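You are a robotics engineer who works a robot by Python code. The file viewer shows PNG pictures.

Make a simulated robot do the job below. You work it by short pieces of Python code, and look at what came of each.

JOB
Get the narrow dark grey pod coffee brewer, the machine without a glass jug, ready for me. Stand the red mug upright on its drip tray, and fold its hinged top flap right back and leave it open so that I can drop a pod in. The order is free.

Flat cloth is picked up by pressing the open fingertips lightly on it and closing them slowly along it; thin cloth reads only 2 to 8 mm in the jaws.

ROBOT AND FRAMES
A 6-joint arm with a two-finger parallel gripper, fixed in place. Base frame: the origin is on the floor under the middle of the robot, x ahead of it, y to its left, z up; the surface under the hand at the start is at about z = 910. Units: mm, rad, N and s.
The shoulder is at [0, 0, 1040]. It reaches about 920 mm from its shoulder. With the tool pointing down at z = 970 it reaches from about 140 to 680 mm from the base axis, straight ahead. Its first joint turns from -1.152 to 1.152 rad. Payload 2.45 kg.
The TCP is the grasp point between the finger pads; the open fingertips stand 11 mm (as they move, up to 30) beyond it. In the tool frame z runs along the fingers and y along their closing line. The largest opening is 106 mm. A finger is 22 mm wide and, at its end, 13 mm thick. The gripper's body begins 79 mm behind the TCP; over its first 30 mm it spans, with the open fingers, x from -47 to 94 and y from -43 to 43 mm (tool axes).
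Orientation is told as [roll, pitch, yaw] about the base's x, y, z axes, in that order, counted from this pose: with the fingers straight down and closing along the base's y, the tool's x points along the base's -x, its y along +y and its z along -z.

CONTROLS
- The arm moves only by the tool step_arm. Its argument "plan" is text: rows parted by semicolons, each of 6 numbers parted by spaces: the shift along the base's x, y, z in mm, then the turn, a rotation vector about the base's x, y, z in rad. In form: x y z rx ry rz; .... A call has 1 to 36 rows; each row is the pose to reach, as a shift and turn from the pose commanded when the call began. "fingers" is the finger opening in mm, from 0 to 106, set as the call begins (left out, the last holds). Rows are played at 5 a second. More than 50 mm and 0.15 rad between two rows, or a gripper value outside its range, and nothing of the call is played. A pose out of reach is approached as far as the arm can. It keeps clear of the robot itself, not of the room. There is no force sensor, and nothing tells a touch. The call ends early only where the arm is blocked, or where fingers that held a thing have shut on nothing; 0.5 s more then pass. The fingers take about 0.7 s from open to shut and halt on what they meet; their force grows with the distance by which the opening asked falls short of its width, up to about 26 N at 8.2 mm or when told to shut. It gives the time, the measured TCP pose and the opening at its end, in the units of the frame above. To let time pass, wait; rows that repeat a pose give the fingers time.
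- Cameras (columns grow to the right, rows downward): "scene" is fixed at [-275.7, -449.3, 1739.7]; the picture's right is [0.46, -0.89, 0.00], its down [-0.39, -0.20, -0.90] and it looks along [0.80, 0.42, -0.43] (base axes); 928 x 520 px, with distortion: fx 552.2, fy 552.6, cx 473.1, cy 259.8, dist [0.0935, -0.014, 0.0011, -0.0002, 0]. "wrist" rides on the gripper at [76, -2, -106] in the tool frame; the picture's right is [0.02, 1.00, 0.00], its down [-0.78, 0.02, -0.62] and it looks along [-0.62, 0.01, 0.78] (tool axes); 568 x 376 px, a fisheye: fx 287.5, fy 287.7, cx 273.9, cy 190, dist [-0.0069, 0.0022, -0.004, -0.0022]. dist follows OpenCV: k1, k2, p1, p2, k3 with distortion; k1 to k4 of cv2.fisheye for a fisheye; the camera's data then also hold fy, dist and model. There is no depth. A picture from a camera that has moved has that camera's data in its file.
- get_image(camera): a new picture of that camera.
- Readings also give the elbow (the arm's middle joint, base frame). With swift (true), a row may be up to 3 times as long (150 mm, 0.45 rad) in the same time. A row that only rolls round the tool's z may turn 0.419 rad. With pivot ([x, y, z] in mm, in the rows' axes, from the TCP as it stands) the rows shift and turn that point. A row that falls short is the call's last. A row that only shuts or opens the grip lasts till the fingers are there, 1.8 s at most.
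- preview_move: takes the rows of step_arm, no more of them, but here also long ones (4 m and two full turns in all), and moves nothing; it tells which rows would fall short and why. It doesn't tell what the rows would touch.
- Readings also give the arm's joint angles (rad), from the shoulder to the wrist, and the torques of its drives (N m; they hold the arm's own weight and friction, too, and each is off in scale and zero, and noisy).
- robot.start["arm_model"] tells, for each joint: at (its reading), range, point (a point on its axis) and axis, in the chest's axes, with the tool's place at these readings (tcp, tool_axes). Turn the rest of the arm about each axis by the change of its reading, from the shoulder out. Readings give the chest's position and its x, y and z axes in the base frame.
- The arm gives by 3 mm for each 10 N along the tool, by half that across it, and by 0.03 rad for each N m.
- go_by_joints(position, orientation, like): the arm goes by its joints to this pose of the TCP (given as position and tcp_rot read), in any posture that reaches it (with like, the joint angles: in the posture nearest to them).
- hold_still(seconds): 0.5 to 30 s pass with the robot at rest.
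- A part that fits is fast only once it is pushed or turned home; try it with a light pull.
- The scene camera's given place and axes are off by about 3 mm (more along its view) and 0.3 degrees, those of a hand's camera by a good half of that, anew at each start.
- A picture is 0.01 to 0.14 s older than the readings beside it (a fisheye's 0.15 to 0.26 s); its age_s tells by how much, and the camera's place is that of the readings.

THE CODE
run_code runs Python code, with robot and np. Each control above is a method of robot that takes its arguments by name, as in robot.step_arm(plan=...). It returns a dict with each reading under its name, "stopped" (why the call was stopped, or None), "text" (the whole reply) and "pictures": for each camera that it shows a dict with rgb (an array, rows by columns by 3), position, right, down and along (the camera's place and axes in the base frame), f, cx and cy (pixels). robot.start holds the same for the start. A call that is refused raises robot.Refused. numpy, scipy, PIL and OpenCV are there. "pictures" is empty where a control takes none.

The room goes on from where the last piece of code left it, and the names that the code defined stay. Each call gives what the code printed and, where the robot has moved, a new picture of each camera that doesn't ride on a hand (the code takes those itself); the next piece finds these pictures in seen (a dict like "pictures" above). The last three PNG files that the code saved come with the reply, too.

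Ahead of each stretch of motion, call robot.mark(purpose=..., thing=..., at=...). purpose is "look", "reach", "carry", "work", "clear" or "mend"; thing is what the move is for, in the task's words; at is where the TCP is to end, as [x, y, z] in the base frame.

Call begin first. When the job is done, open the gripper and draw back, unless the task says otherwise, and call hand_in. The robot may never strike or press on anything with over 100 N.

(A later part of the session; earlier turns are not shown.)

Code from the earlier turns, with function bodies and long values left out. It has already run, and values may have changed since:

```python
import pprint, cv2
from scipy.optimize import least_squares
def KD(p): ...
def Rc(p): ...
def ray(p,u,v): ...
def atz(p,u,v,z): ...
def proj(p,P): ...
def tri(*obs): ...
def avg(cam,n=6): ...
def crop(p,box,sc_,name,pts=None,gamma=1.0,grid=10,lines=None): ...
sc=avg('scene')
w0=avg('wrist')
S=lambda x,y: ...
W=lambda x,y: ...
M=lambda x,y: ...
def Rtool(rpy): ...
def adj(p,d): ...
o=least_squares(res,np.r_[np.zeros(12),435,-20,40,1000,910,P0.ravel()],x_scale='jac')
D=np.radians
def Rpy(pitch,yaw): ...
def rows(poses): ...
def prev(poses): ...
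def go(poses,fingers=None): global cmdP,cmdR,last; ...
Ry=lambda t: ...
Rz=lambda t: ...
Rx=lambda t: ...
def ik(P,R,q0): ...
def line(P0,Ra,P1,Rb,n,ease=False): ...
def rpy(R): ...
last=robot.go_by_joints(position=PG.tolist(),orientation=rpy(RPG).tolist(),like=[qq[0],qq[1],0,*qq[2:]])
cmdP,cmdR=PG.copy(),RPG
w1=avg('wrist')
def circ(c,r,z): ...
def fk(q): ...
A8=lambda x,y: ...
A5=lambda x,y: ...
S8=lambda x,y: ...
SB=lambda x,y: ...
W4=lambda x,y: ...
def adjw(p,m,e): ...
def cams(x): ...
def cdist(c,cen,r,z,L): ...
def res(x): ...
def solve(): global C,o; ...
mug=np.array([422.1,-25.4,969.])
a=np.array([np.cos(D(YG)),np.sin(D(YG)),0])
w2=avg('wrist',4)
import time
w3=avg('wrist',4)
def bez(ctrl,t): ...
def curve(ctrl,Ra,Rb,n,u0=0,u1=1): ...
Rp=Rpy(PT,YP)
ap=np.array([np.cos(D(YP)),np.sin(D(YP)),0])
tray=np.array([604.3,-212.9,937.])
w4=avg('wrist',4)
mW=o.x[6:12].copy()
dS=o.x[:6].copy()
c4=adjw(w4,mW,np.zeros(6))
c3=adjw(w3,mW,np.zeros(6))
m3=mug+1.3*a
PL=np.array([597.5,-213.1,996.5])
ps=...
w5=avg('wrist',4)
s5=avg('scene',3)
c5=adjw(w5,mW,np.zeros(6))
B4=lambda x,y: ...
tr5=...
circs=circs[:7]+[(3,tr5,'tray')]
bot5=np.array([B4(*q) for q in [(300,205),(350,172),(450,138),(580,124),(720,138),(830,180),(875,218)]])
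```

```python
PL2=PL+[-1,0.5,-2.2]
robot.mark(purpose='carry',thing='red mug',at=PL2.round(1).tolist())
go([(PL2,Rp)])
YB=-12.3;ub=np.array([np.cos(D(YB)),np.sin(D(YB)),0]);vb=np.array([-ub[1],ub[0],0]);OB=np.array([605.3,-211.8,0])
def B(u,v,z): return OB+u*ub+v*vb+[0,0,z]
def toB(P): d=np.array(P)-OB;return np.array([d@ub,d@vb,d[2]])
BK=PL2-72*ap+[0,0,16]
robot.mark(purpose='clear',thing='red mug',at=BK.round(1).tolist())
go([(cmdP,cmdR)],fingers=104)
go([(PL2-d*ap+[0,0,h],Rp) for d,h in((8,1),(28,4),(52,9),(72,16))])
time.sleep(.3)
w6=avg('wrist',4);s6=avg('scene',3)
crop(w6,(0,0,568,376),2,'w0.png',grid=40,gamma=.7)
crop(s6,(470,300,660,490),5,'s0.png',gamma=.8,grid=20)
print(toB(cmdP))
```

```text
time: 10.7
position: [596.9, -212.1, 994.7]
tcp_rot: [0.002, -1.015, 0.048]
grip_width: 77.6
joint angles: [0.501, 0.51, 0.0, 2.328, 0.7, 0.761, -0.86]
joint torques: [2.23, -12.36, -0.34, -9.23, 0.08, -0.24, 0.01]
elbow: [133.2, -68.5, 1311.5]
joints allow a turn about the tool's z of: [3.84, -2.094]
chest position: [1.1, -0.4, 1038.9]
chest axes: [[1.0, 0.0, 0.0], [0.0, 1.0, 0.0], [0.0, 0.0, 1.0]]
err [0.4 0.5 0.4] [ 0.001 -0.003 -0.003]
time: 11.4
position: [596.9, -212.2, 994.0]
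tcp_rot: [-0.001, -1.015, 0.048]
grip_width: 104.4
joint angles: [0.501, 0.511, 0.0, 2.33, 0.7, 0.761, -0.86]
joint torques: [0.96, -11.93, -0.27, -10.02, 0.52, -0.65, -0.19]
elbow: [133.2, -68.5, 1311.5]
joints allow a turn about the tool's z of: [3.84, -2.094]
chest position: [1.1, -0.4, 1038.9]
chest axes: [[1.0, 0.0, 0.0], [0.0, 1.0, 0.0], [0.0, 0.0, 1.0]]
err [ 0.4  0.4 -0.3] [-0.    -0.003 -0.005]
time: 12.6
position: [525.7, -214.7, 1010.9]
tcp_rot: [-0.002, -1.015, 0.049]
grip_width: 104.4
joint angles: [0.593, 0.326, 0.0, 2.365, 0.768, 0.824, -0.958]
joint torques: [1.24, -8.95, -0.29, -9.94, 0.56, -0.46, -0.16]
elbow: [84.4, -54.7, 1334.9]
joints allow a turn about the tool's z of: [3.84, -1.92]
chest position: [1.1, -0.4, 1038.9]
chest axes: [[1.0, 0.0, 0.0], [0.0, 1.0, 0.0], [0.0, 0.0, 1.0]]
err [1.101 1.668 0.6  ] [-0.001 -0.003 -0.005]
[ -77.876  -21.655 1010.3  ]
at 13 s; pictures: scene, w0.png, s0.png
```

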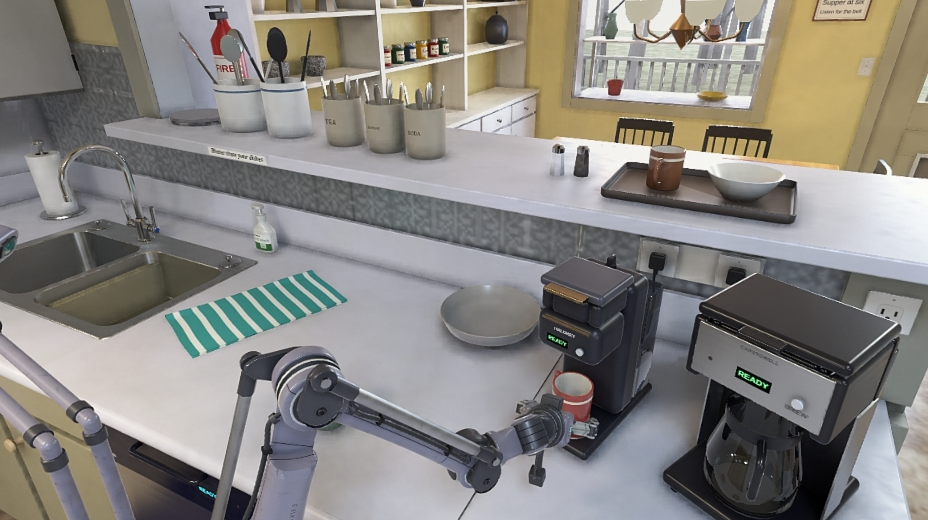

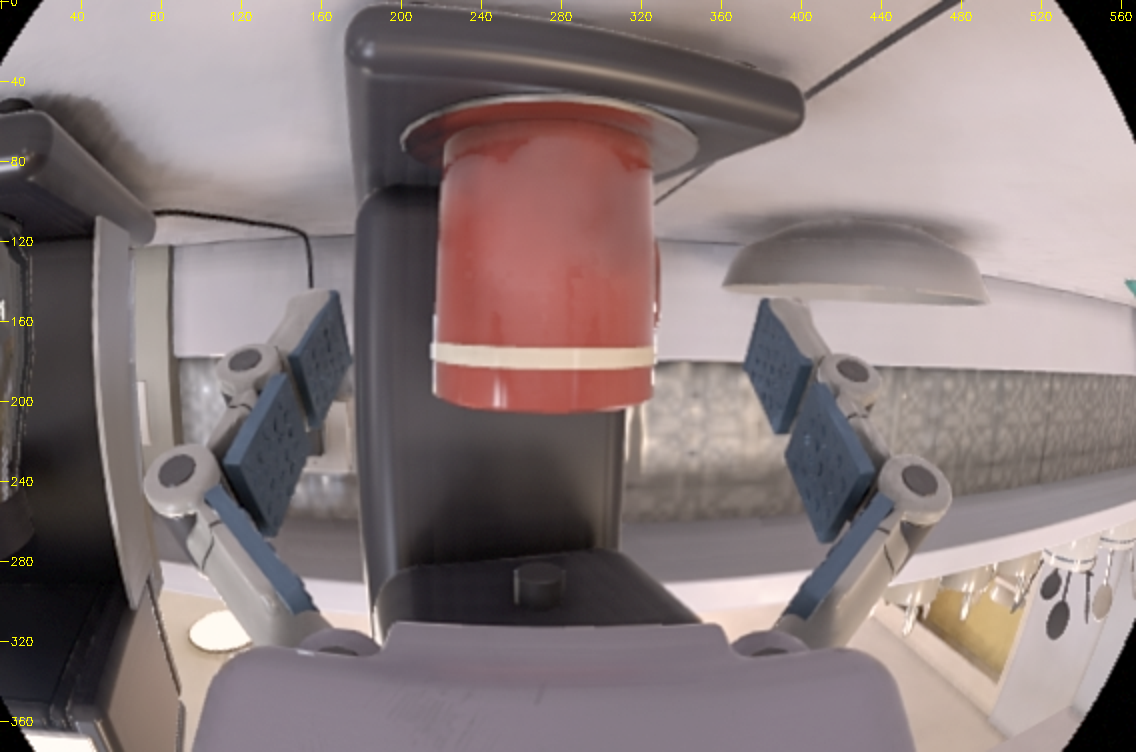

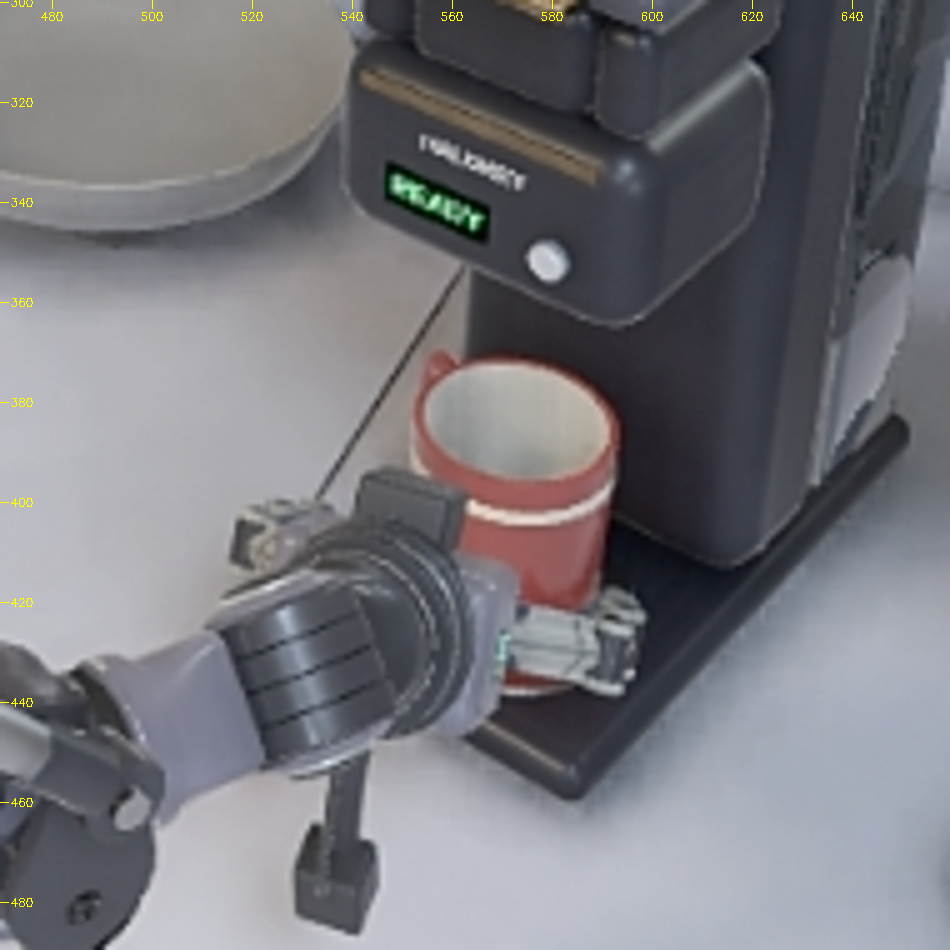

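```python
cS=adj(sc,dS)
for z in (1250,1255,1260,1265):
    print(z,{n:toB(atz(cS,*S8(*q),z))[:2].round(1) for n,q in dict(tFL=(152,340),tFR=(458,456),tBR=(510,418),tBL=(203,300),FL=(150,250),FR=(612,408),BR=(850,240),BL=(400,92)).items()})
print('button',toB(tri((cS,*S8(438,858)),(adjw(w2,mW,np.zeros(6)),*W(345,590)))[0]))
RF=Rpy(90,YB);PF=B(-122,0,1226)
ps=curve([cmdP,B(-122,-22,1025),B(-130,-3,1130),PF],cmdR,RF,11,.05,1)
q=np.array([last['joint angles'][i] for i in(0,1,3,4,5,6)])
for P,R in ps:
    q=ik(P,R,q);print(toB(P+R@[0,0,30]).round(),toB(P+R@[-47,0,-79]).round(),q)
prev(ps)
```

```text
1250 {'tFL': array([-52.9,  46.7]), 'tFR': array([-54.1, -32.2]), 'tBR': array([-32.5, -32.6]), 'tBL': array([-29.5,  48.2]), 'FL': array([-16.5,  71.2]), 'FR': array([-14.3, -47.5]), 'BR': array([ 92.6, -51.9]), 'BL': array([95.4, 70. ])}
1255 {'tFL': array([-60.7,  41.9]), 'tFR': array([-61.9, -36.2]), 'tBR': array([-40.4, -36.6]), 'tBL': array([-37.5,  43.4]), 'FL': array([-24.6,  66.2]), 'FR': array([-22.5, -51.3]), 'BR': array([ 83.3, -55.7]), 'BL': array([86.2, 65. ])}
1260 {'tFL': array([-68.4,  37.2]), 'tFR': array([-69.6, -40.1]), 'tBR': array([-48.4, -40.6]), 'tBL': array([-45.5,  38.6]), 'FL': array([-32.8,  61.1]), 'FR': array([-30.6, -55.1]), 'BR': array([ 74.1, -59.5]), 'BL': array([76.9, 60. ])}
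1265 {'tFL': array([-76.2,  32.4]), 'tFR': array([-77.4, -44.1]), 'tBR': array([-56.4, -44.5]), 'tBL': array([-53.5,  33.8]), 'FL': array([-40.9,  56.1]), 'FR': array([-38.8, -58.9]), 'BR': array([ 64.8, -63.2]), 'BL': array([67.6, 55. ])}
button [ -53.837  -36.609 1146.8  ]
[-59. -15. 997.] [-124.  -33. 1095.] [ 0.602  0.309  2.361  0.772  0.833 -0.966]
[ -66.  -15. 1004.] [-136.  -32. 1099.] [ 0.607  0.278  2.382  0.805  0.8   -0.987]
[ -75.  -14. 1017.] [-149.  -30. 1108.] [ 0.61   0.232  2.397  0.853  0.752 -1.015]
[ -82.  -12. 1037.] [-163.  -27. 1123.] [ 0.608  0.17   2.392  0.911  0.692 -1.049]
[ -89.  -10. 1063.] [-176.  -22. 1143.] [ 0.598  0.094  2.358  0.979  0.621 -1.089]
[ -93.   -7. 1095.] [-186.  -17. 1169.] [ 0.58   0.012  2.298  1.056  0.543 -1.139]
[ -95.   -4. 1130.] [-193.  -12. 1196.] [ 0.556 -0.065  2.221  1.144  0.464 -1.201]
[ -95.   -2. 1162.] [-197.   -7. 1222.] [ 0.531 -0.126  2.144  1.246  0.391 -1.282]
[ -94.   -1. 1191.] [-200.   -4. 1245.] [ 0.508 -0.167  2.078  1.362  0.331 -1.381]
[ -93.   -0. 1212.] [-201.   -1. 1262.] [ 0.49  -0.192  2.029  1.478  0.289 -1.485]
[ -92.   -0. 1226.] [-201.   -0. 1273.] [ 0.479 -0.204  1.999  1.571  0.264 -1.571]
every row is in reach
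at 13 s; pictures: scene
```

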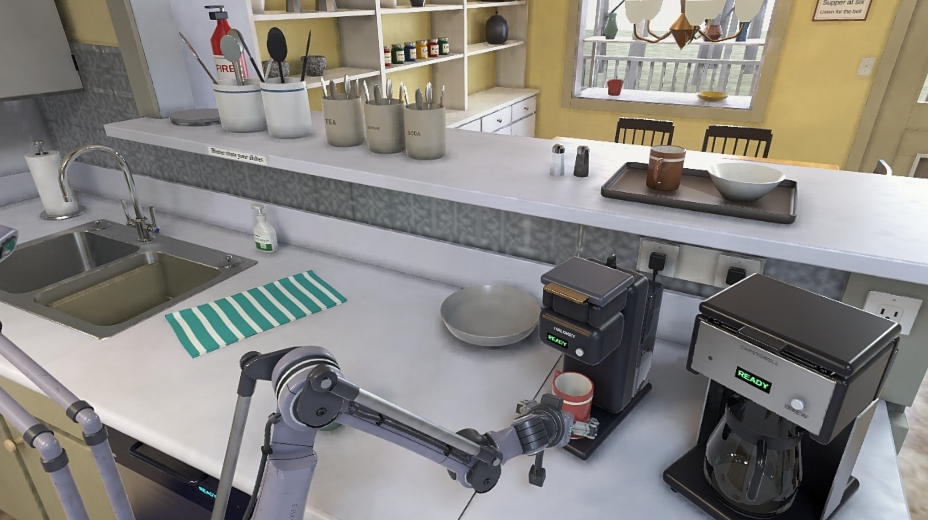

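```python
robot.mark(purpose='reach',thing='hinged top flap of the pod coffee brewer',at=B(-82,0,1235).round(1).tolist())
go(ps,fingers=0);time.sleep(.3)
T7=np.array(last['position']);R7=Rtool(last['tcp_rot'])
w7=avg('wrist',6);s7=avg('scene',4)
crop(w7,(0,0,568,376),2,'w0.png',grid=40,gamma=.7)
crop(w7,(150,80,400,240),5,'w1.png',grid=10,gamma=.55)
crop(s7,(470,230,680,400),6,'s0.png',gamma=.7,grid=20)
```

```text
time: 15.2
position: [485.3, -184.8, 1225.0]
tcp_rot: [-1.562, -1.567, 1.346]
grip_width: 0.0
joint angles: [0.478, -0.206, 0.0, 2.0, 1.571, 0.262, -1.574]
joint torques: [1.05, -4.85, -0.82, -11.42, 0.28, 0.14, -0.2]
elbow: [-55.6, 29.2, 1343.0]
joints allow a turn about the tool's z of: [4.538, -1.396]
chest position: [1.1, -0.4, 1038.9]
chest axes: [[1.0, 0.0, 0.0], [0.0, 1.0, 0.0], [0.0, 0.0, 1.0]]
err [-0.8   1.01 -1.  ] [-0.004  0.001 -0.001]
at 15 s; pictures: scene, w0.png, w1.png, s0.png
```

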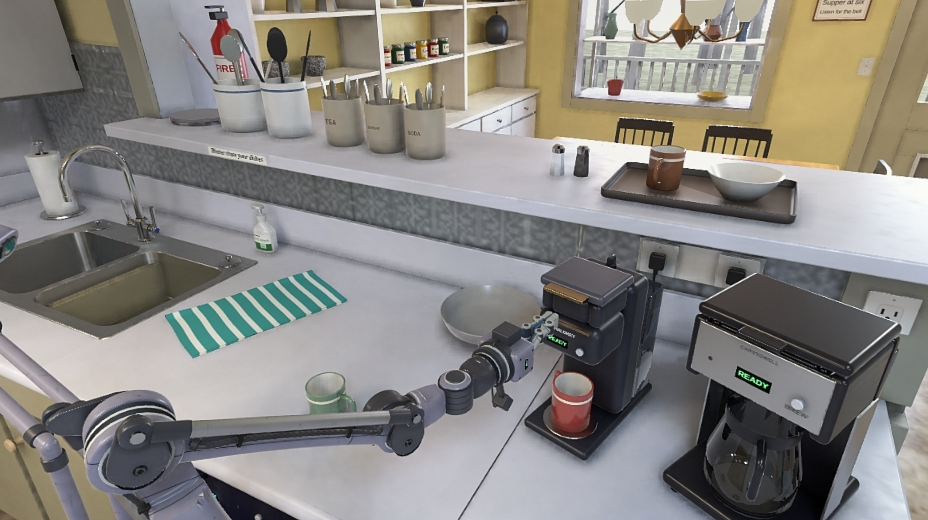

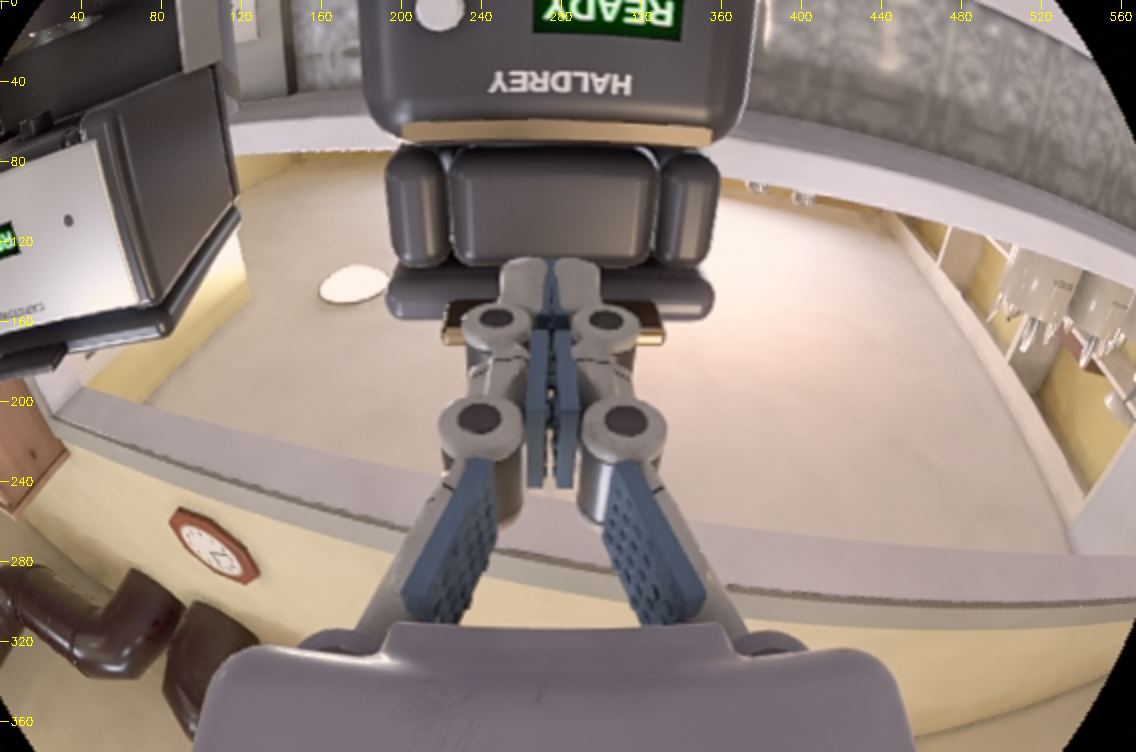

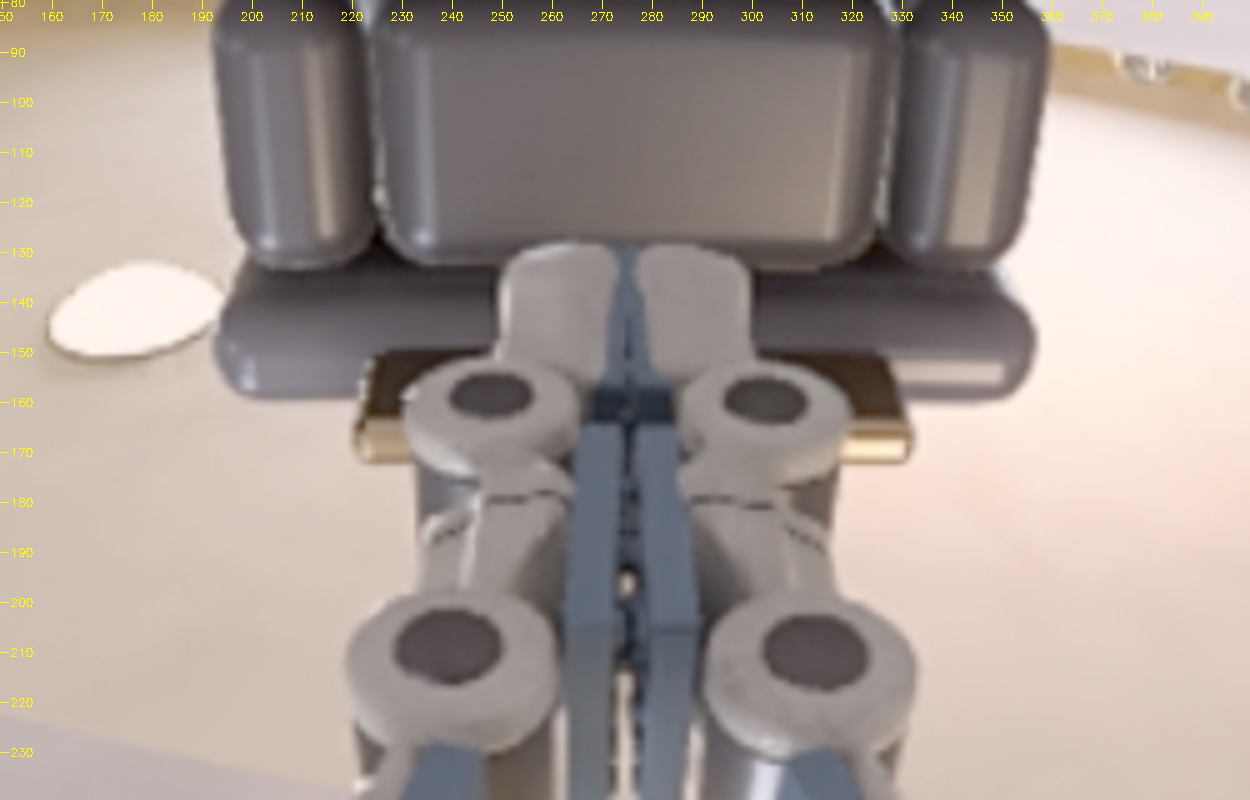

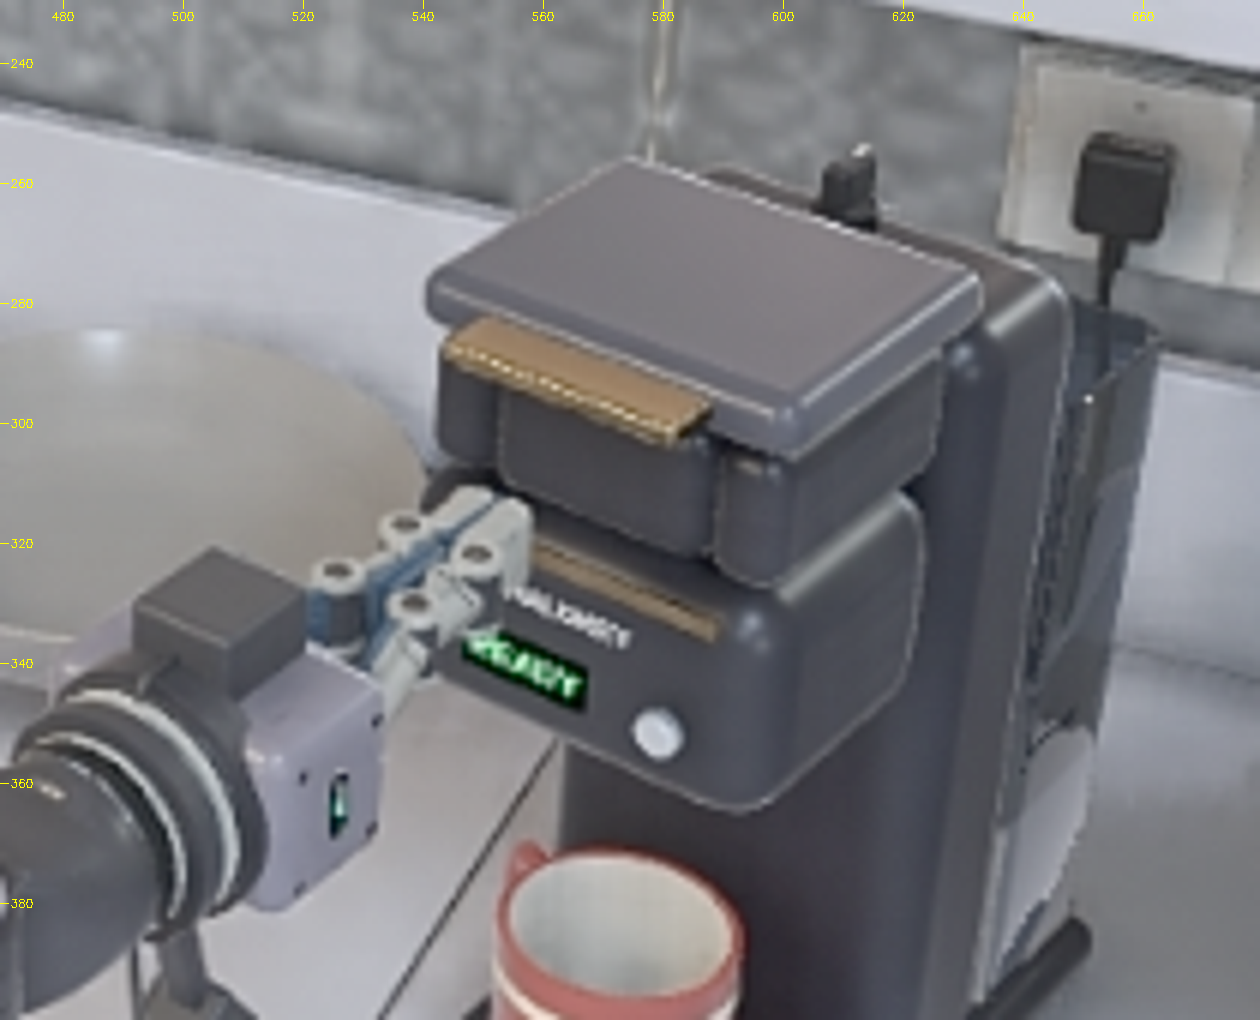

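```python
c7=adjw(w7,mW,np.zeros(6));E5=lambda x,y:(150+x/5-.5,80+y/5-.5);S6=lambda x,y:(470+x/6-.5,230+y/6-.5)
def tb(n,*obs):
    P,e=tri(*obs);print(n,toB(P).round(1),e)
tb('tab front top L',(cS,*S8(152,342)),(c7,*E5(910,460)))
tb('tab front top R',(cS,*S8(460,457)),(c7,*E5(357,460)))
tb('tab back bottom R',(cS,*S8(511,438)),(c7,*E5(373,352)))
tb('stripe L',(cS,*S8(138,560)),(c7,*W(711,137)))
tb('stripe R',(cS,*S8(520,722)),(c7,*W(402,131)))
tb('flap FR',(cS,*S8(612,432)),(c7,*E5(232,385)))
tb('chamber top R',(cS,*S8(495,468)),(c7,*E5(420,240)))
print('tip pred',proj(cS,T7+R7@[-11,0,30]),S6(497,491),proj(c7,T7+R7@[11,0,30]),E5(626,246),toB(T7+R7@[-11,0,30]))
def atv(c,q,v):
    o_,d_=ray(c,*q);t=(v-(o_-OB)@vb)/(d_@vb);return toB(o_+t*d_).round(1)
print('flap right side',[atv(cS,S8(*q),-62) for q in [(622,492),(870,295),(868,250),(630,425)]])
print('flap left side (w0)',[atv(C[1],W4(*q),62) for q in [(150,1025),(135,1068),(0,925),(0,815)]])
print('stop',[atv(cS,S8(*q),0) for q in [(675,100),(708,78),(685,178)]])
print('tower top right',[atv(cS,S8(*q),-55) for q in [(885,320),(960,262)]])
```

```text
tab front top L [ -66.3   40.1 1258.1] [1.4, 1.4]
tab front top R [ -67.   -37.3 1259. ] [2.1, 2.1]
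tab back bottom R [ -45.5  -37.9 1254.3] [2.1, 2.1]
stripe L [ -48.5   50.7 1188.5] [1.0, 1.0]
stripe R [ -49.   -48.9 1188.3] [2.0, 2.0]
flap FR [ -42.8  -60.4 1262.4] [1.1, 1.1]
chamber top R [ -36.9  -30.8 1240. ] [1.8, 1.8]
tip pred [[552.636 311.052]] (552.3333333333334, 311.3333333333333) [[275.151 128.602]] (274.7, 128.7) [ -92.997    0.819 1235.999]
flap right side [array([ -35.9,  -62. , 1244.1]), array([  83.8,  -62. , 1242.4]), array([  79. ,  -62. , 1256.3]), array([ -35.7,  -62. , 1260.6])]
flap left side (w0) [array([  68.6,   62. , 1250. ]), array([  69.8,   62. , 1264.7]), array([ -13.7,   62. , 1266.9]), array([ -32.8,   62. , 1247.5])]
stop [array([ 102.6,    0. , 1266.7]), array([ 119.7,   -0. , 1266.4]), array([ 113.5,    0. , 1241.3])]
tower top right [array([ 112.6,  -55. , 1221.2]), array([ 154.5,  -55. , 1219.9])]
at 15 s; pictures: none, as the robot has not moved
```

```python
H=np.array([74.,1250.])
def tipP(u,z): return B(u-30,0.5,z-11)
def arc(th,r): return tipP(H[0]-r*np.cos(D(th)),H[1]+r*np.sin(D(th)))
robot.mark(purpose='reach',thing='hinged top flap of the pod coffee brewer',at=tipP(-52,1246).round(1).tolist())
ps1=[(tipP(*q),RF) for q in [(-83,1238),(-67,1240),(-55,1243),(-52,1247)]]
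ps2=[(arc(t,126+t*.04),RF) for t in (1.5,5,10,17,25,33,41,48)]
prev(ps1+ps2+[(arc(t,130),RF) for t in (60,75,90,105,115)])
go(ps1)
robot.mark(purpose='work',thing='hinged top flap of the pod coffee brewer',at=ps2[-1][0].round(1).tolist())
go(ps2);time.sleep(.3)
T8=np.array(last['position'])
w8=avg('wrist',4);s8=avg('scene',6)
crop(w8,(0,0,568,376),2,'w0.png',grid=40,gamma=.7)
crop(s8,(500,190,680,370),7,'s0.png',gamma=.65,grid=10)
```

```text
every row is in reach
time: 16.3
position: [525.3, -192.6, 1236.3]
tcp_rot: [-1.898, -1.57, 1.682]
grip_width: 0.0
joint angles: [0.447, -0.086, 0.0, 1.981, 1.574, 0.232, -1.576]
joint torques: [0.91, -6.94, 0.22, -11.68, 0.22, 0.13, -0.25]
elbow: [-24.2, 12.8, 1351.6]
joints allow a turn about the tool's z of: [4.538, -1.396]
chest position: [1.1, -0.4, 1038.9]
chest axes: [[1.0, 0.0, 0.0], [0.0, 1.0, 0.0], [0.0, 0.0, 1.0]]
err [0.011 1.243 0.3  ] [-0.001 -0.    -0.001]
time: 18.4
position: [564.3, -202.3, 1334.0]
tcp_rot: [-1.891, -1.566, 1.673]
grip_width: 0.0
joint angles: [0.421, -0.038, 0.0, 1.634, 1.576, 0.204, -1.578]
joint torques: [0.32, -7.62, -0.5, -11.89, 0.14, 0.29, -0.2]
elbow: [-11.4, 7.9, 1352.2]
joints allow a turn about the tool's z of: [4.538, -1.396]
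chest position: [1.0, -0.4, 1038.9]
chest axes: [[1.0, 0.0, 0.0001], [0.0, 1.0, 0.0], [-0.0001, 0.0, 1.0]]
err [-0.466  0.15  -0.063] [-0.005 -0.    -0.003]
at 18 s; pictures: scene, w0.png, s0.png
```

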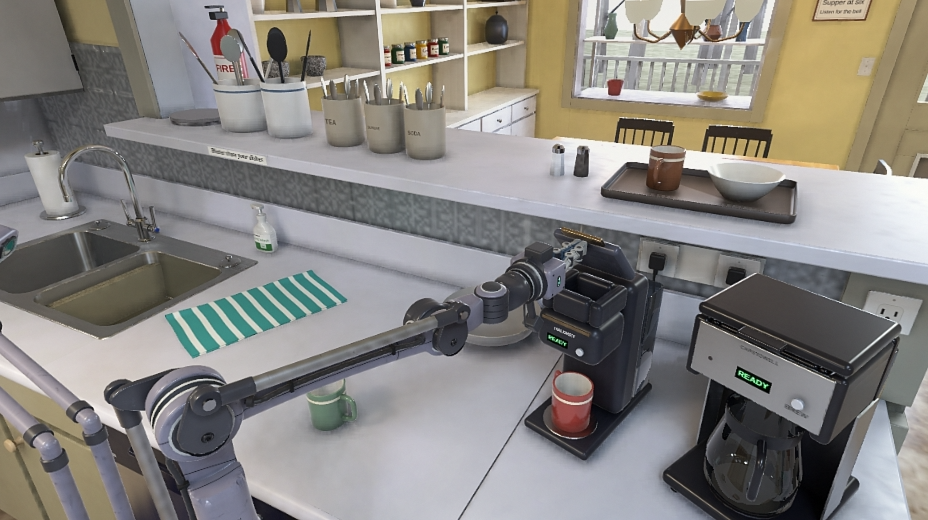

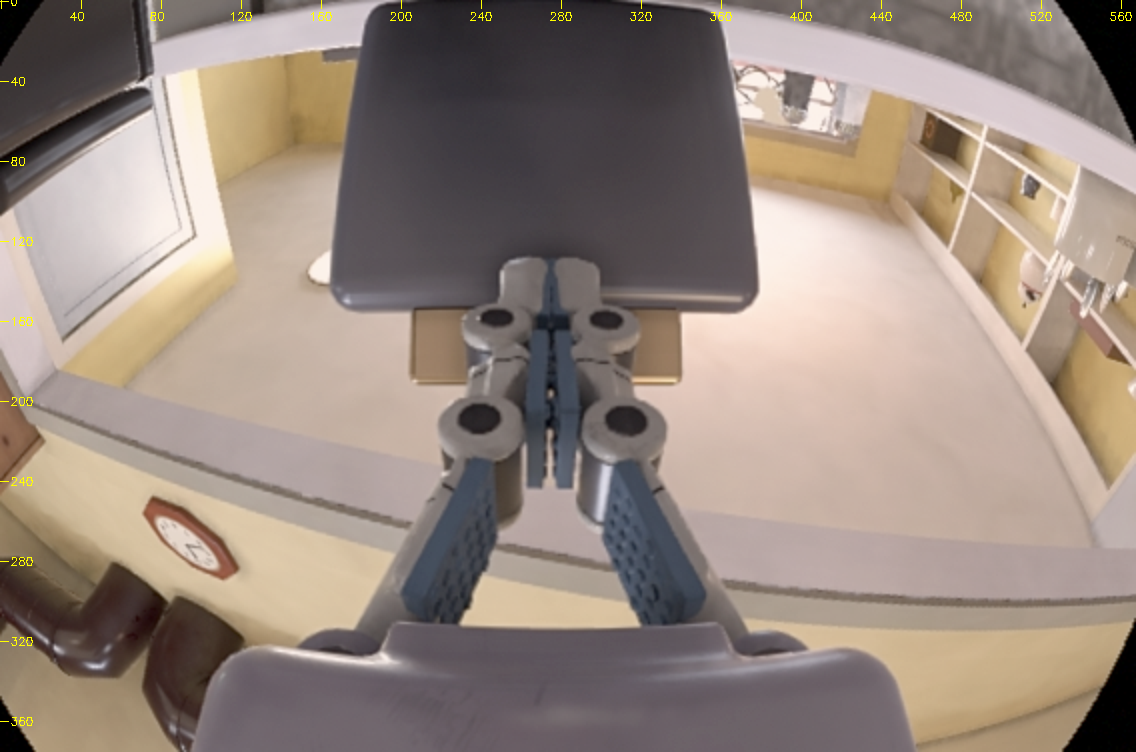

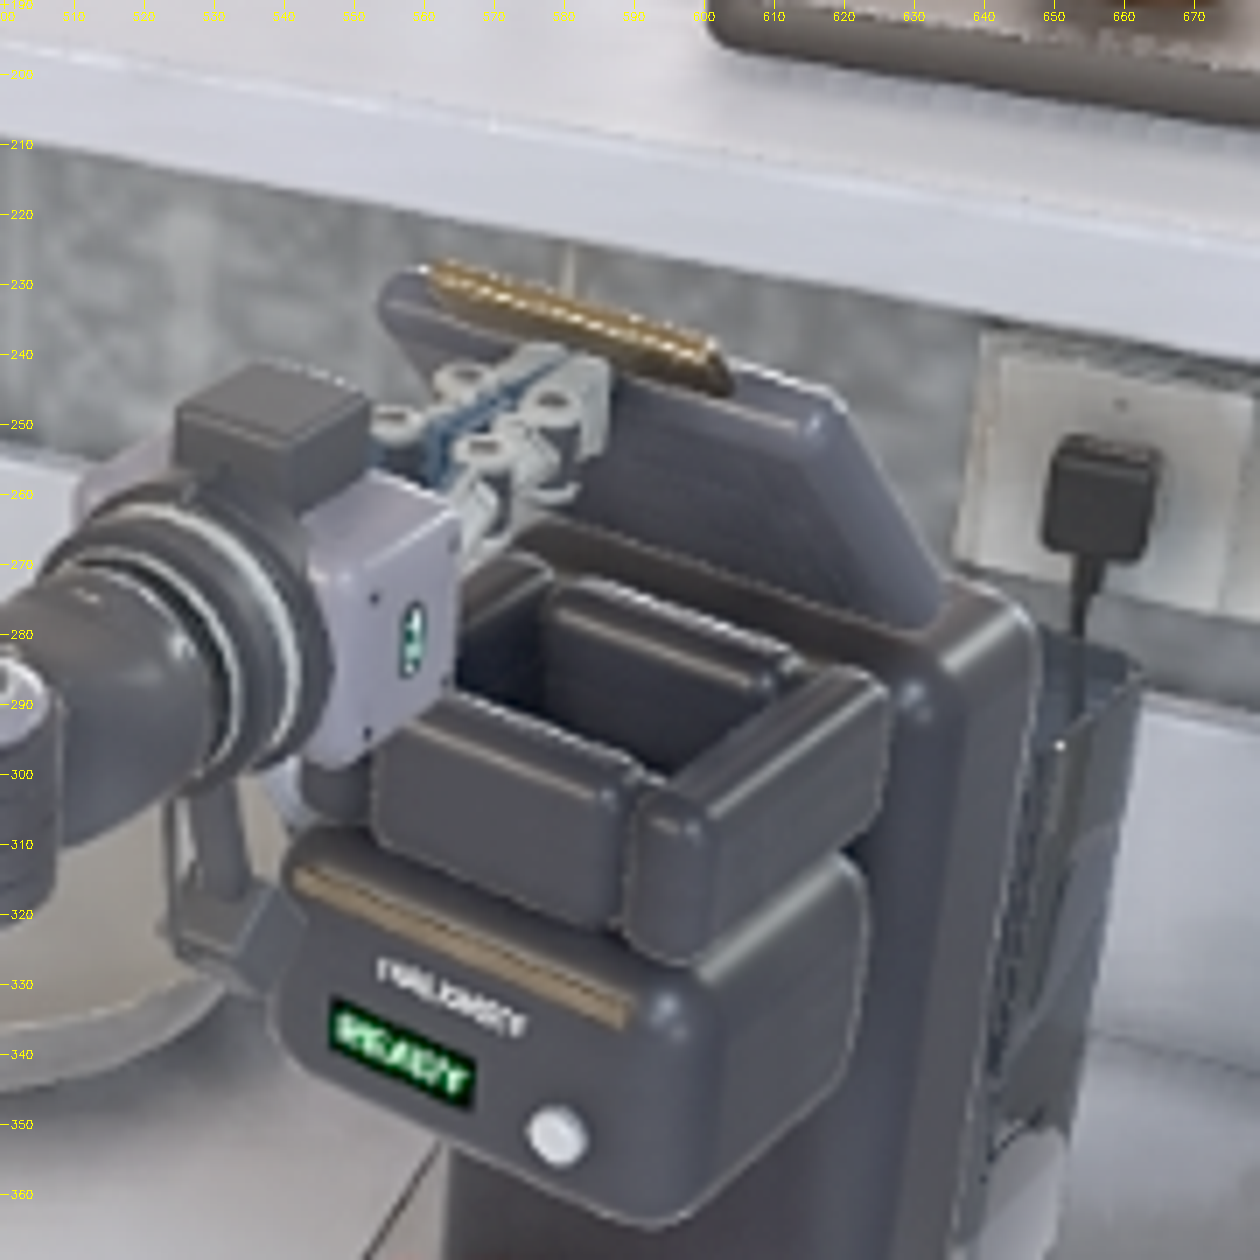

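```python
c8=adjw(w8,mW,np.zeros(6));S7=lambda x,y:(500+x/7-.5,190+y/7-.5)
tb('tab tip L',(cS,*S7(436,268)),(c8,*W(682,383)))
tb('tab tip R',(cS,*S7(710,350)),(c8,*W(411,383)))
tb('tab root R',(cS,*S7(727,397)),(c8,*W(413,310)))
tb('flap FR under',(cS,*S7(806,440)),(c8,*W(345,293)))
def bywidth(c,ql,qr,w):
    f=lambda x:np.r_[proj(c,B(x[0],x[1]+w/2,x[2]))[0]-ql,proj(c,B(x[0],x[1]-w/2,x[2]))[0]-qr]
    return least_squares(f,[0,0,1300]).x.round(1)
for w in (77,78,80):
    print(w,'closed',bywidth(c7,E5(914,440),E5(353,440),w),bywidth(c7,E5(890,352),E5(371,352),w),'now',bywidth(c8,W(682,382),W(410,382),w),bywidth(c8,W(681,310),W(412,310),w))
for w in (126,128,130):
    print(w,'closed',bywidth(c7,E5(1037,340),E5(213,340),w),'now',bywidth(c8,W(759,285),W(331,285),w),bywidth(c8,W(724,25),W(363,25),w))
print([atv(cS,S7(*q),-62) for q in [(835,392),(946,590),(920,632)]])
print(toB(T8+RF@[-11,0,30]))
```

```text
tab tip L [ -20.2   39.  1358.1] [1.7, 1.7]
tab tip R [ -22.3  -38.9 1358.6] [0.9, 0.9]
tab root R [  -9.8  -38.8 1341.7] [0.8, 0.8]
flap FR under [  -8.5  -59.5 1336.3] [1.1, 1.1]
77 closed [ -67.5    2.8 1255.6] [ -46.7    2.5 1253.8] now [ -24.8    0.8 1356. ] [ -11.2    0.6 1340.5]
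78 closed [ -65.4    2.9 1257. ] [ -44.4    2.5 1255.2] now [ -23.2    0.8 1357.3] [  -9.4    0.6 1341.6]
80 closed [ -61.2    3.  1259.8] [ -39.6    2.6 1257.9] now [ -19.9    0.9 1359.8] [  -5.8    0.6 1343.8]
126 closed [ -43.1    1.8 1253.2] now [  -7.1   -0.  1333.6] [  58.1   -2.8 1263. ]
128 closed [ -40.1    1.8 1254.9] now [  -4.8   -0.  1334.8] [  61.4   -2.8 1263.1]
130 closed [ -37.2    1.9 1256.6] now [  -2.5    0.  1336.1] [  64.7   -2.8 1263.2]
[array([   0.6,  -62. , 1345.6]), array([  85.3,  -62. , 1257.8]), array([  72. ,  -62. , 1250.7])]
[ -12.083    0.548 1345.   ]
at 18 s; pictures: none, as the robot has not moved
```

```python
H=np.array([74.,1256.])
ps=[(arc(t,r),RF) for t,r in ((50,125),(57,127),(65,129),(73,130),(81,130),(88,129),(92,128),(94.5,127.5))]
robot.mark(purpose='work',thing='hinged top flap of the pod coffee brewer',at=ps[-1][0].round(1).tolist())
go(ps);time.sleep(.4)
T9=np.array(last['position']);print(toB(T9+RF@[-11,0,30]))
w9=avg('wrist',4);s9=avg('scene',6)
crop(w9,(0,0,568,376),2,'w0.png',grid=40,gamma=.7)
crop(s9,(520,170,700,350),7,'s0.png',gamma=.65,grid=10)
```

```text
time: 20.4
position: [658.0, -223.0, 1372.9]
tcp_rot: [-2.23, -1.566, 2.015]
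grip_width: 0.0
joint angles: [0.379, 0.276, 0.0, 1.461, 1.581, 0.164, -1.583]
joint torques: [0.96, -11.42, -0.41, -11.75, 0.14, 0.22, -0.23]
elbow: [81.7, -32.6, 1340.1]
joints allow a turn about the tool's z of: [4.538, -1.396]
chest position: [1.1, -0.4, 1038.9]
chest axes: [[1.0, 0.0, 0.0], [0.0, 1.0, 0.0], [0.0, 0.0, 1.0]]
err [-0.17  -0.184  0.793] [-0.004 -0.002 -0.   ]
[  83.876    0.284 1383.9  ]
at 20 s; pictures: scene, w0.png, s0.png
```

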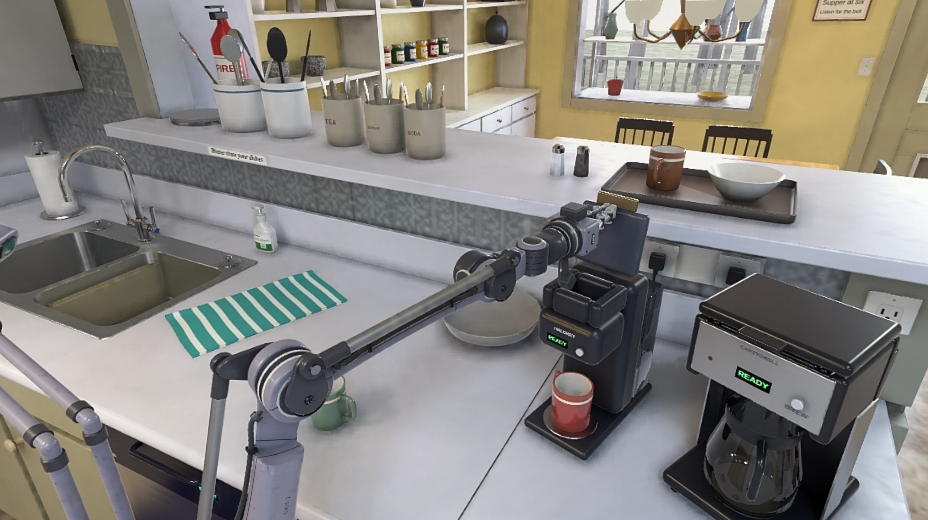

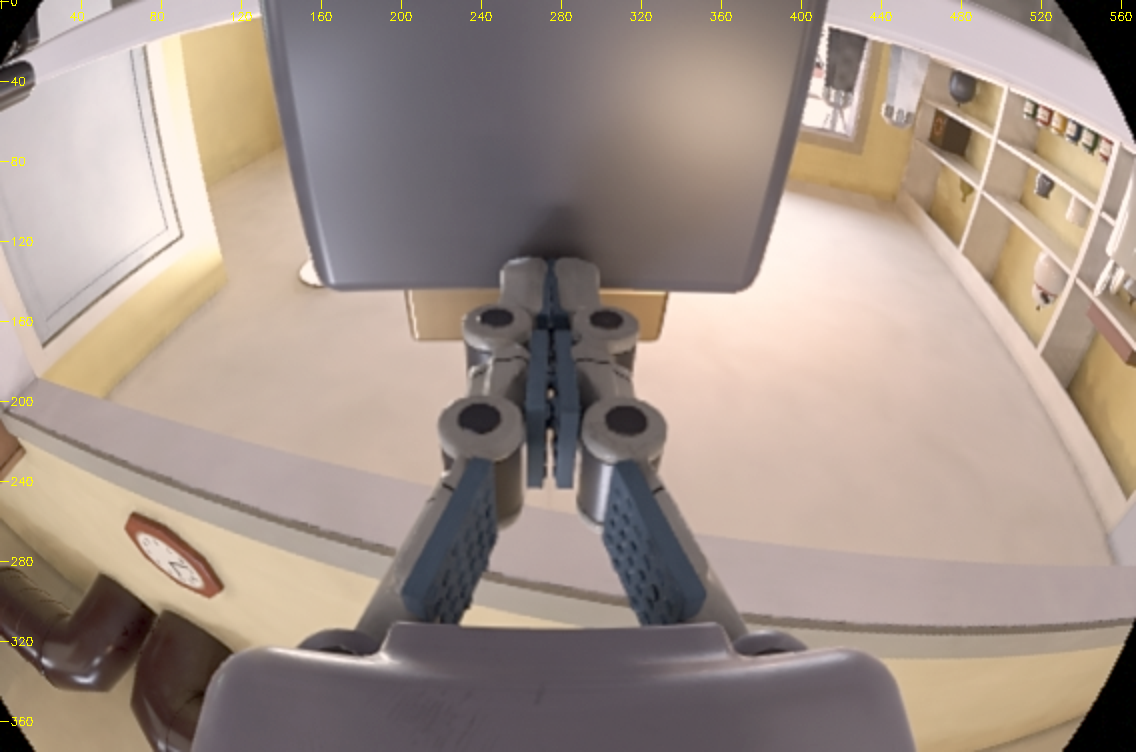

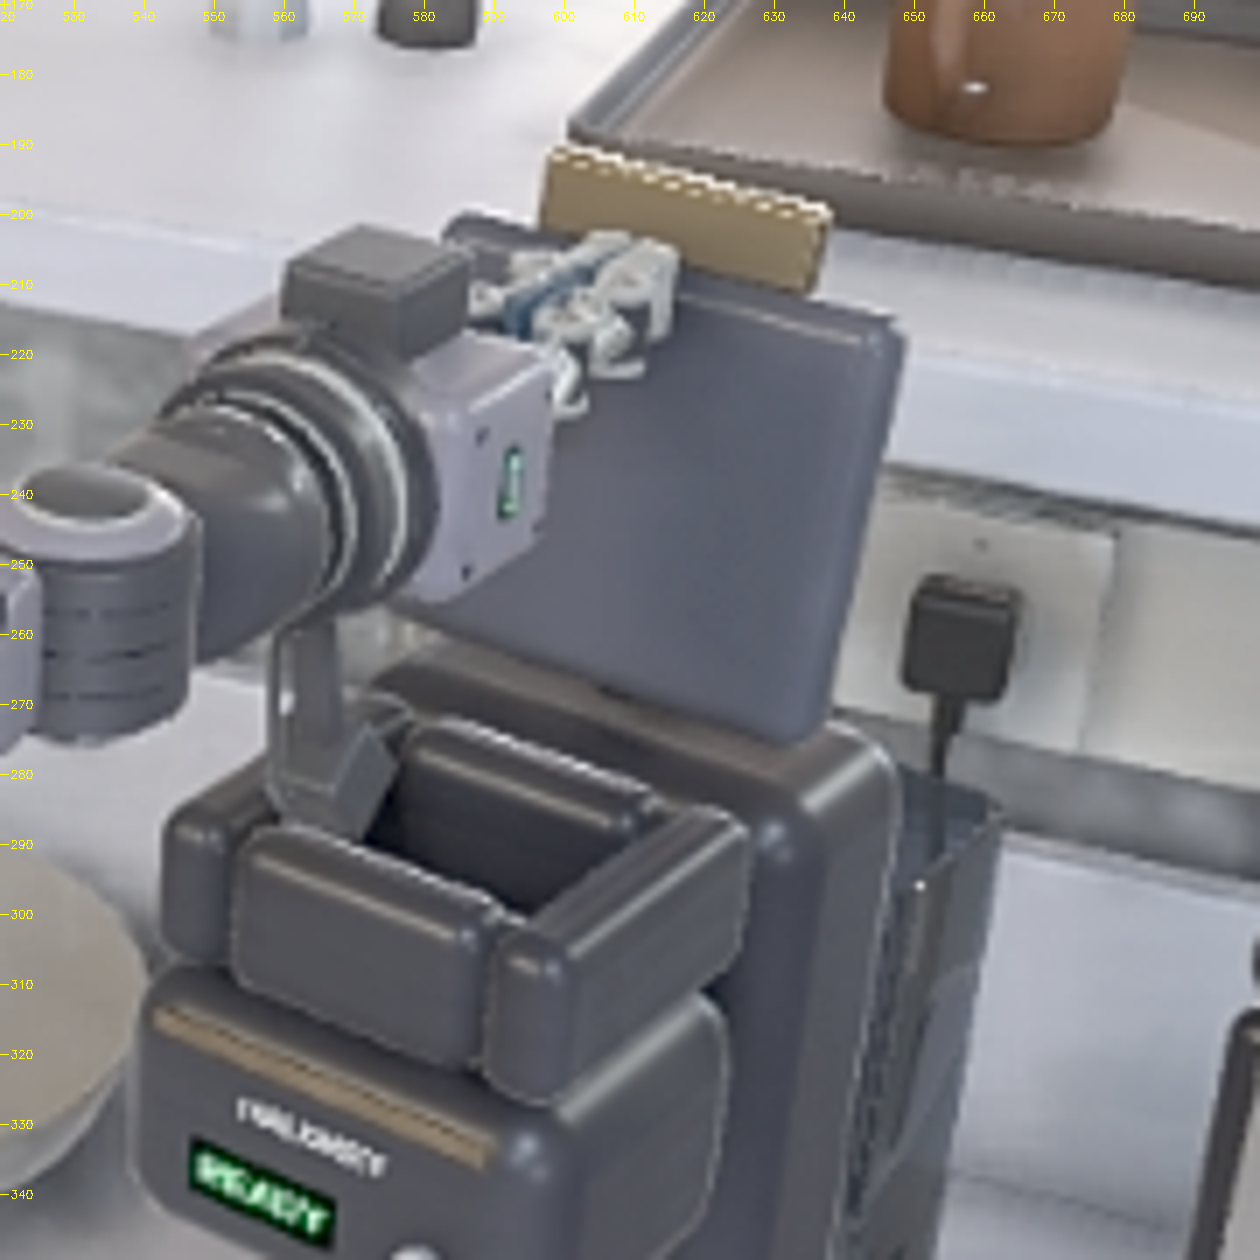

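```python
c9=adjw(w9,mW,np.zeros(6));S9=lambda x,y:(520+x/7-.5,170+y/7-.5)
tb('tab tip L',(cS,*S9(553,147)),(c9,*W(663,339)))
tb('tab tip R',(cS,*S9(826,210)),(c9,*W(413,338)))
print(bywidth(c9,W(664,338),W(412,337),78),bywidth(c9,W(759,275),W(317,273),126),bywidth(c9,W(827,2),W(261,2),126))
def shift(p,ref,box):
    g=lambda im:cv2.cvtColor(im[box[1]:box[3],box[0]:box[2]],cv2.COLOR_RGB2GRAY).astype(np.float32)
    _,Wm=cv2.findTransformECC(g(ref['rgb']),g(p['rgb']),np.eye(2,3,dtype=np.float32),cv2.MOTION_TRANSLATION,(3,100,1e-6),None,1);return Wm[:,2].round(2)
HB=(542,312,598,360);BB=(575,425,615,462)
for p in (s7,s8,s9): print(shift(p,sc,HB),shift(p,s7,BB))
time.sleep(1.5)
s9b=avg('scene',4);print('flap drift',shift(s9b,s9,(622,201,636,222)))
crop(w9,(140,100,400,200),5,'w1.png',gamma=.7)
```

```text
tab tip L [  97.8   36.2 1395.9] [2.1, 2.1]
tab tip R [  95.9  -42.8 1396.5] [0.8, 0.8]
[  91.2   -2.1 1392.6] [  85.3   -2.5 1366.2] [  74.5   -2.6 1288.7]
[0.1  0.03] [-0. -0.]
[-0.03 -0.02] [-0.01 -0.  ]
[-0.02 -0.01] [-0.   -0.01]
flap drift [0.01 0.  ]
at 20 s; pictures: w1.png
```

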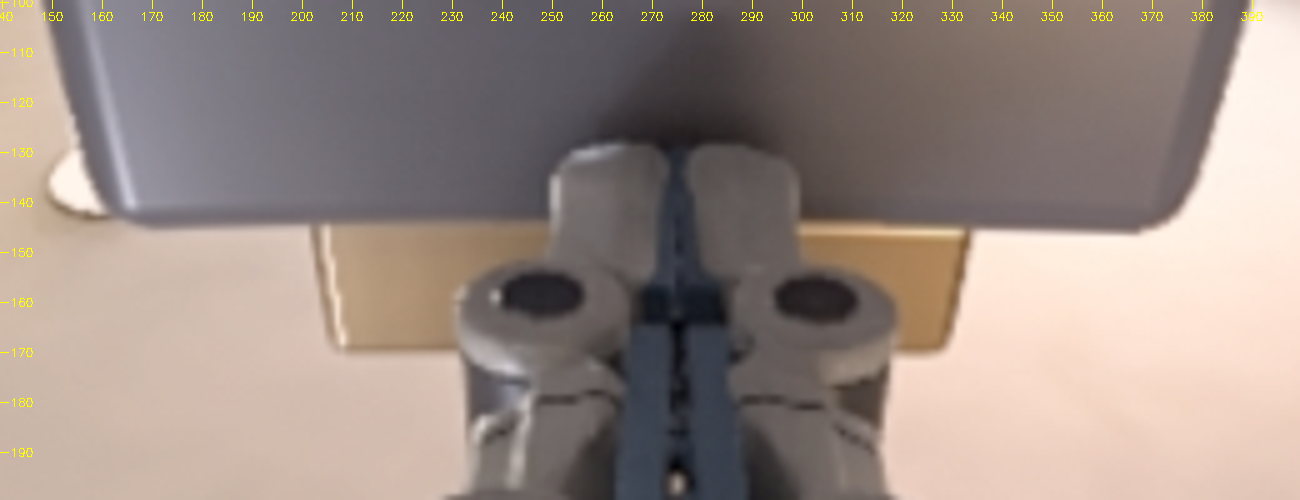

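```python
def pushP(th,rl=107.):
    t=D(th);u=H[0]-rl*np.cos(t)-7*np.sin(t);z=H[1]+rl*np.sin(t)-7*np.cos(t)
    return tipP(u,z+21)
print(toB(pushP(99)),toB(cmdP))
robot.mark(purpose='work',thing='hinged top flap of the pod coffee brewer',at=pushP(110).round(1).tolist())
prevS=s9;FB=[624,214,648,230];log=[]
def tabx(p):
    im=p['rgb'][185:225,590:680].astype(float);m=(im[...,0]-im[...,2]>22)&(im[...,1]-im[...,2]>15);m[:8,50:]=False
    ys,xs=np.nonzero(m);return (xs.mean()+590).round(2),(ys.mean()+185).round(2)
print(tabx(s9))
for th in (102,105,107.5,110):
    go([(pushP(th),RF)]);time.sleep(.3)
    s=avg('scene',5);w=avg('wrist',3);log.append((th,s,w,last))
    hs=shift(s,s9,HB);e=(np.array(last['position'])-cmdP)@ub
    print('>>',th,'head',hs,'base',shift(s,s9,BB),'tab',tabx(s),'lag',round(e,1))
    if np.abs(hs).max()>.12 or e<-1.6: break
crop(w,(0,0,568,376),2,'w0.png',grid=40,gamma=.7)
crop(s,(520,170,700,350),7,'s0.png',gamma=.65,grid=10)
```

```text
[  53.825    0.5   1372.778] [  54.004    0.5   1372.107]
(np.float64(617.5), np.float64(200.11))
time: 21.0
position: [661.2, -222.6, 1372.5]
tcp_rot: [-1.254, -1.569, 1.036]
grip_width: 0.0
joint angles: [0.377, 0.283, 0.0, 1.457, 1.564, 0.161, -1.567]
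joint torques: [0.24, -8.93, -0.63, -12.68, 0.08, 0.13, -0.07]
elbow: [82.6, -31.2, 1341.3]
joints allow a turn about the tool's z of: [4.538, -1.396]
chest position: [0.9, -0.3, 1038.9]
chest axes: [[1.0, 0.0, 0.0003], [0.0, 1.0, -0.0001], [-0.0003, 0.0001, 1.0]]
err [-2.243  1.365  0.383] [-0.002  0.001 -0.003]
>> 102 head [ 0.13 -0.23] base [-0.01 -0.13] tab (np.float64(617.86), np.float64(199.93)) lag -2.5
at 21 s; pictures: scene, w0.png, s0.png
```

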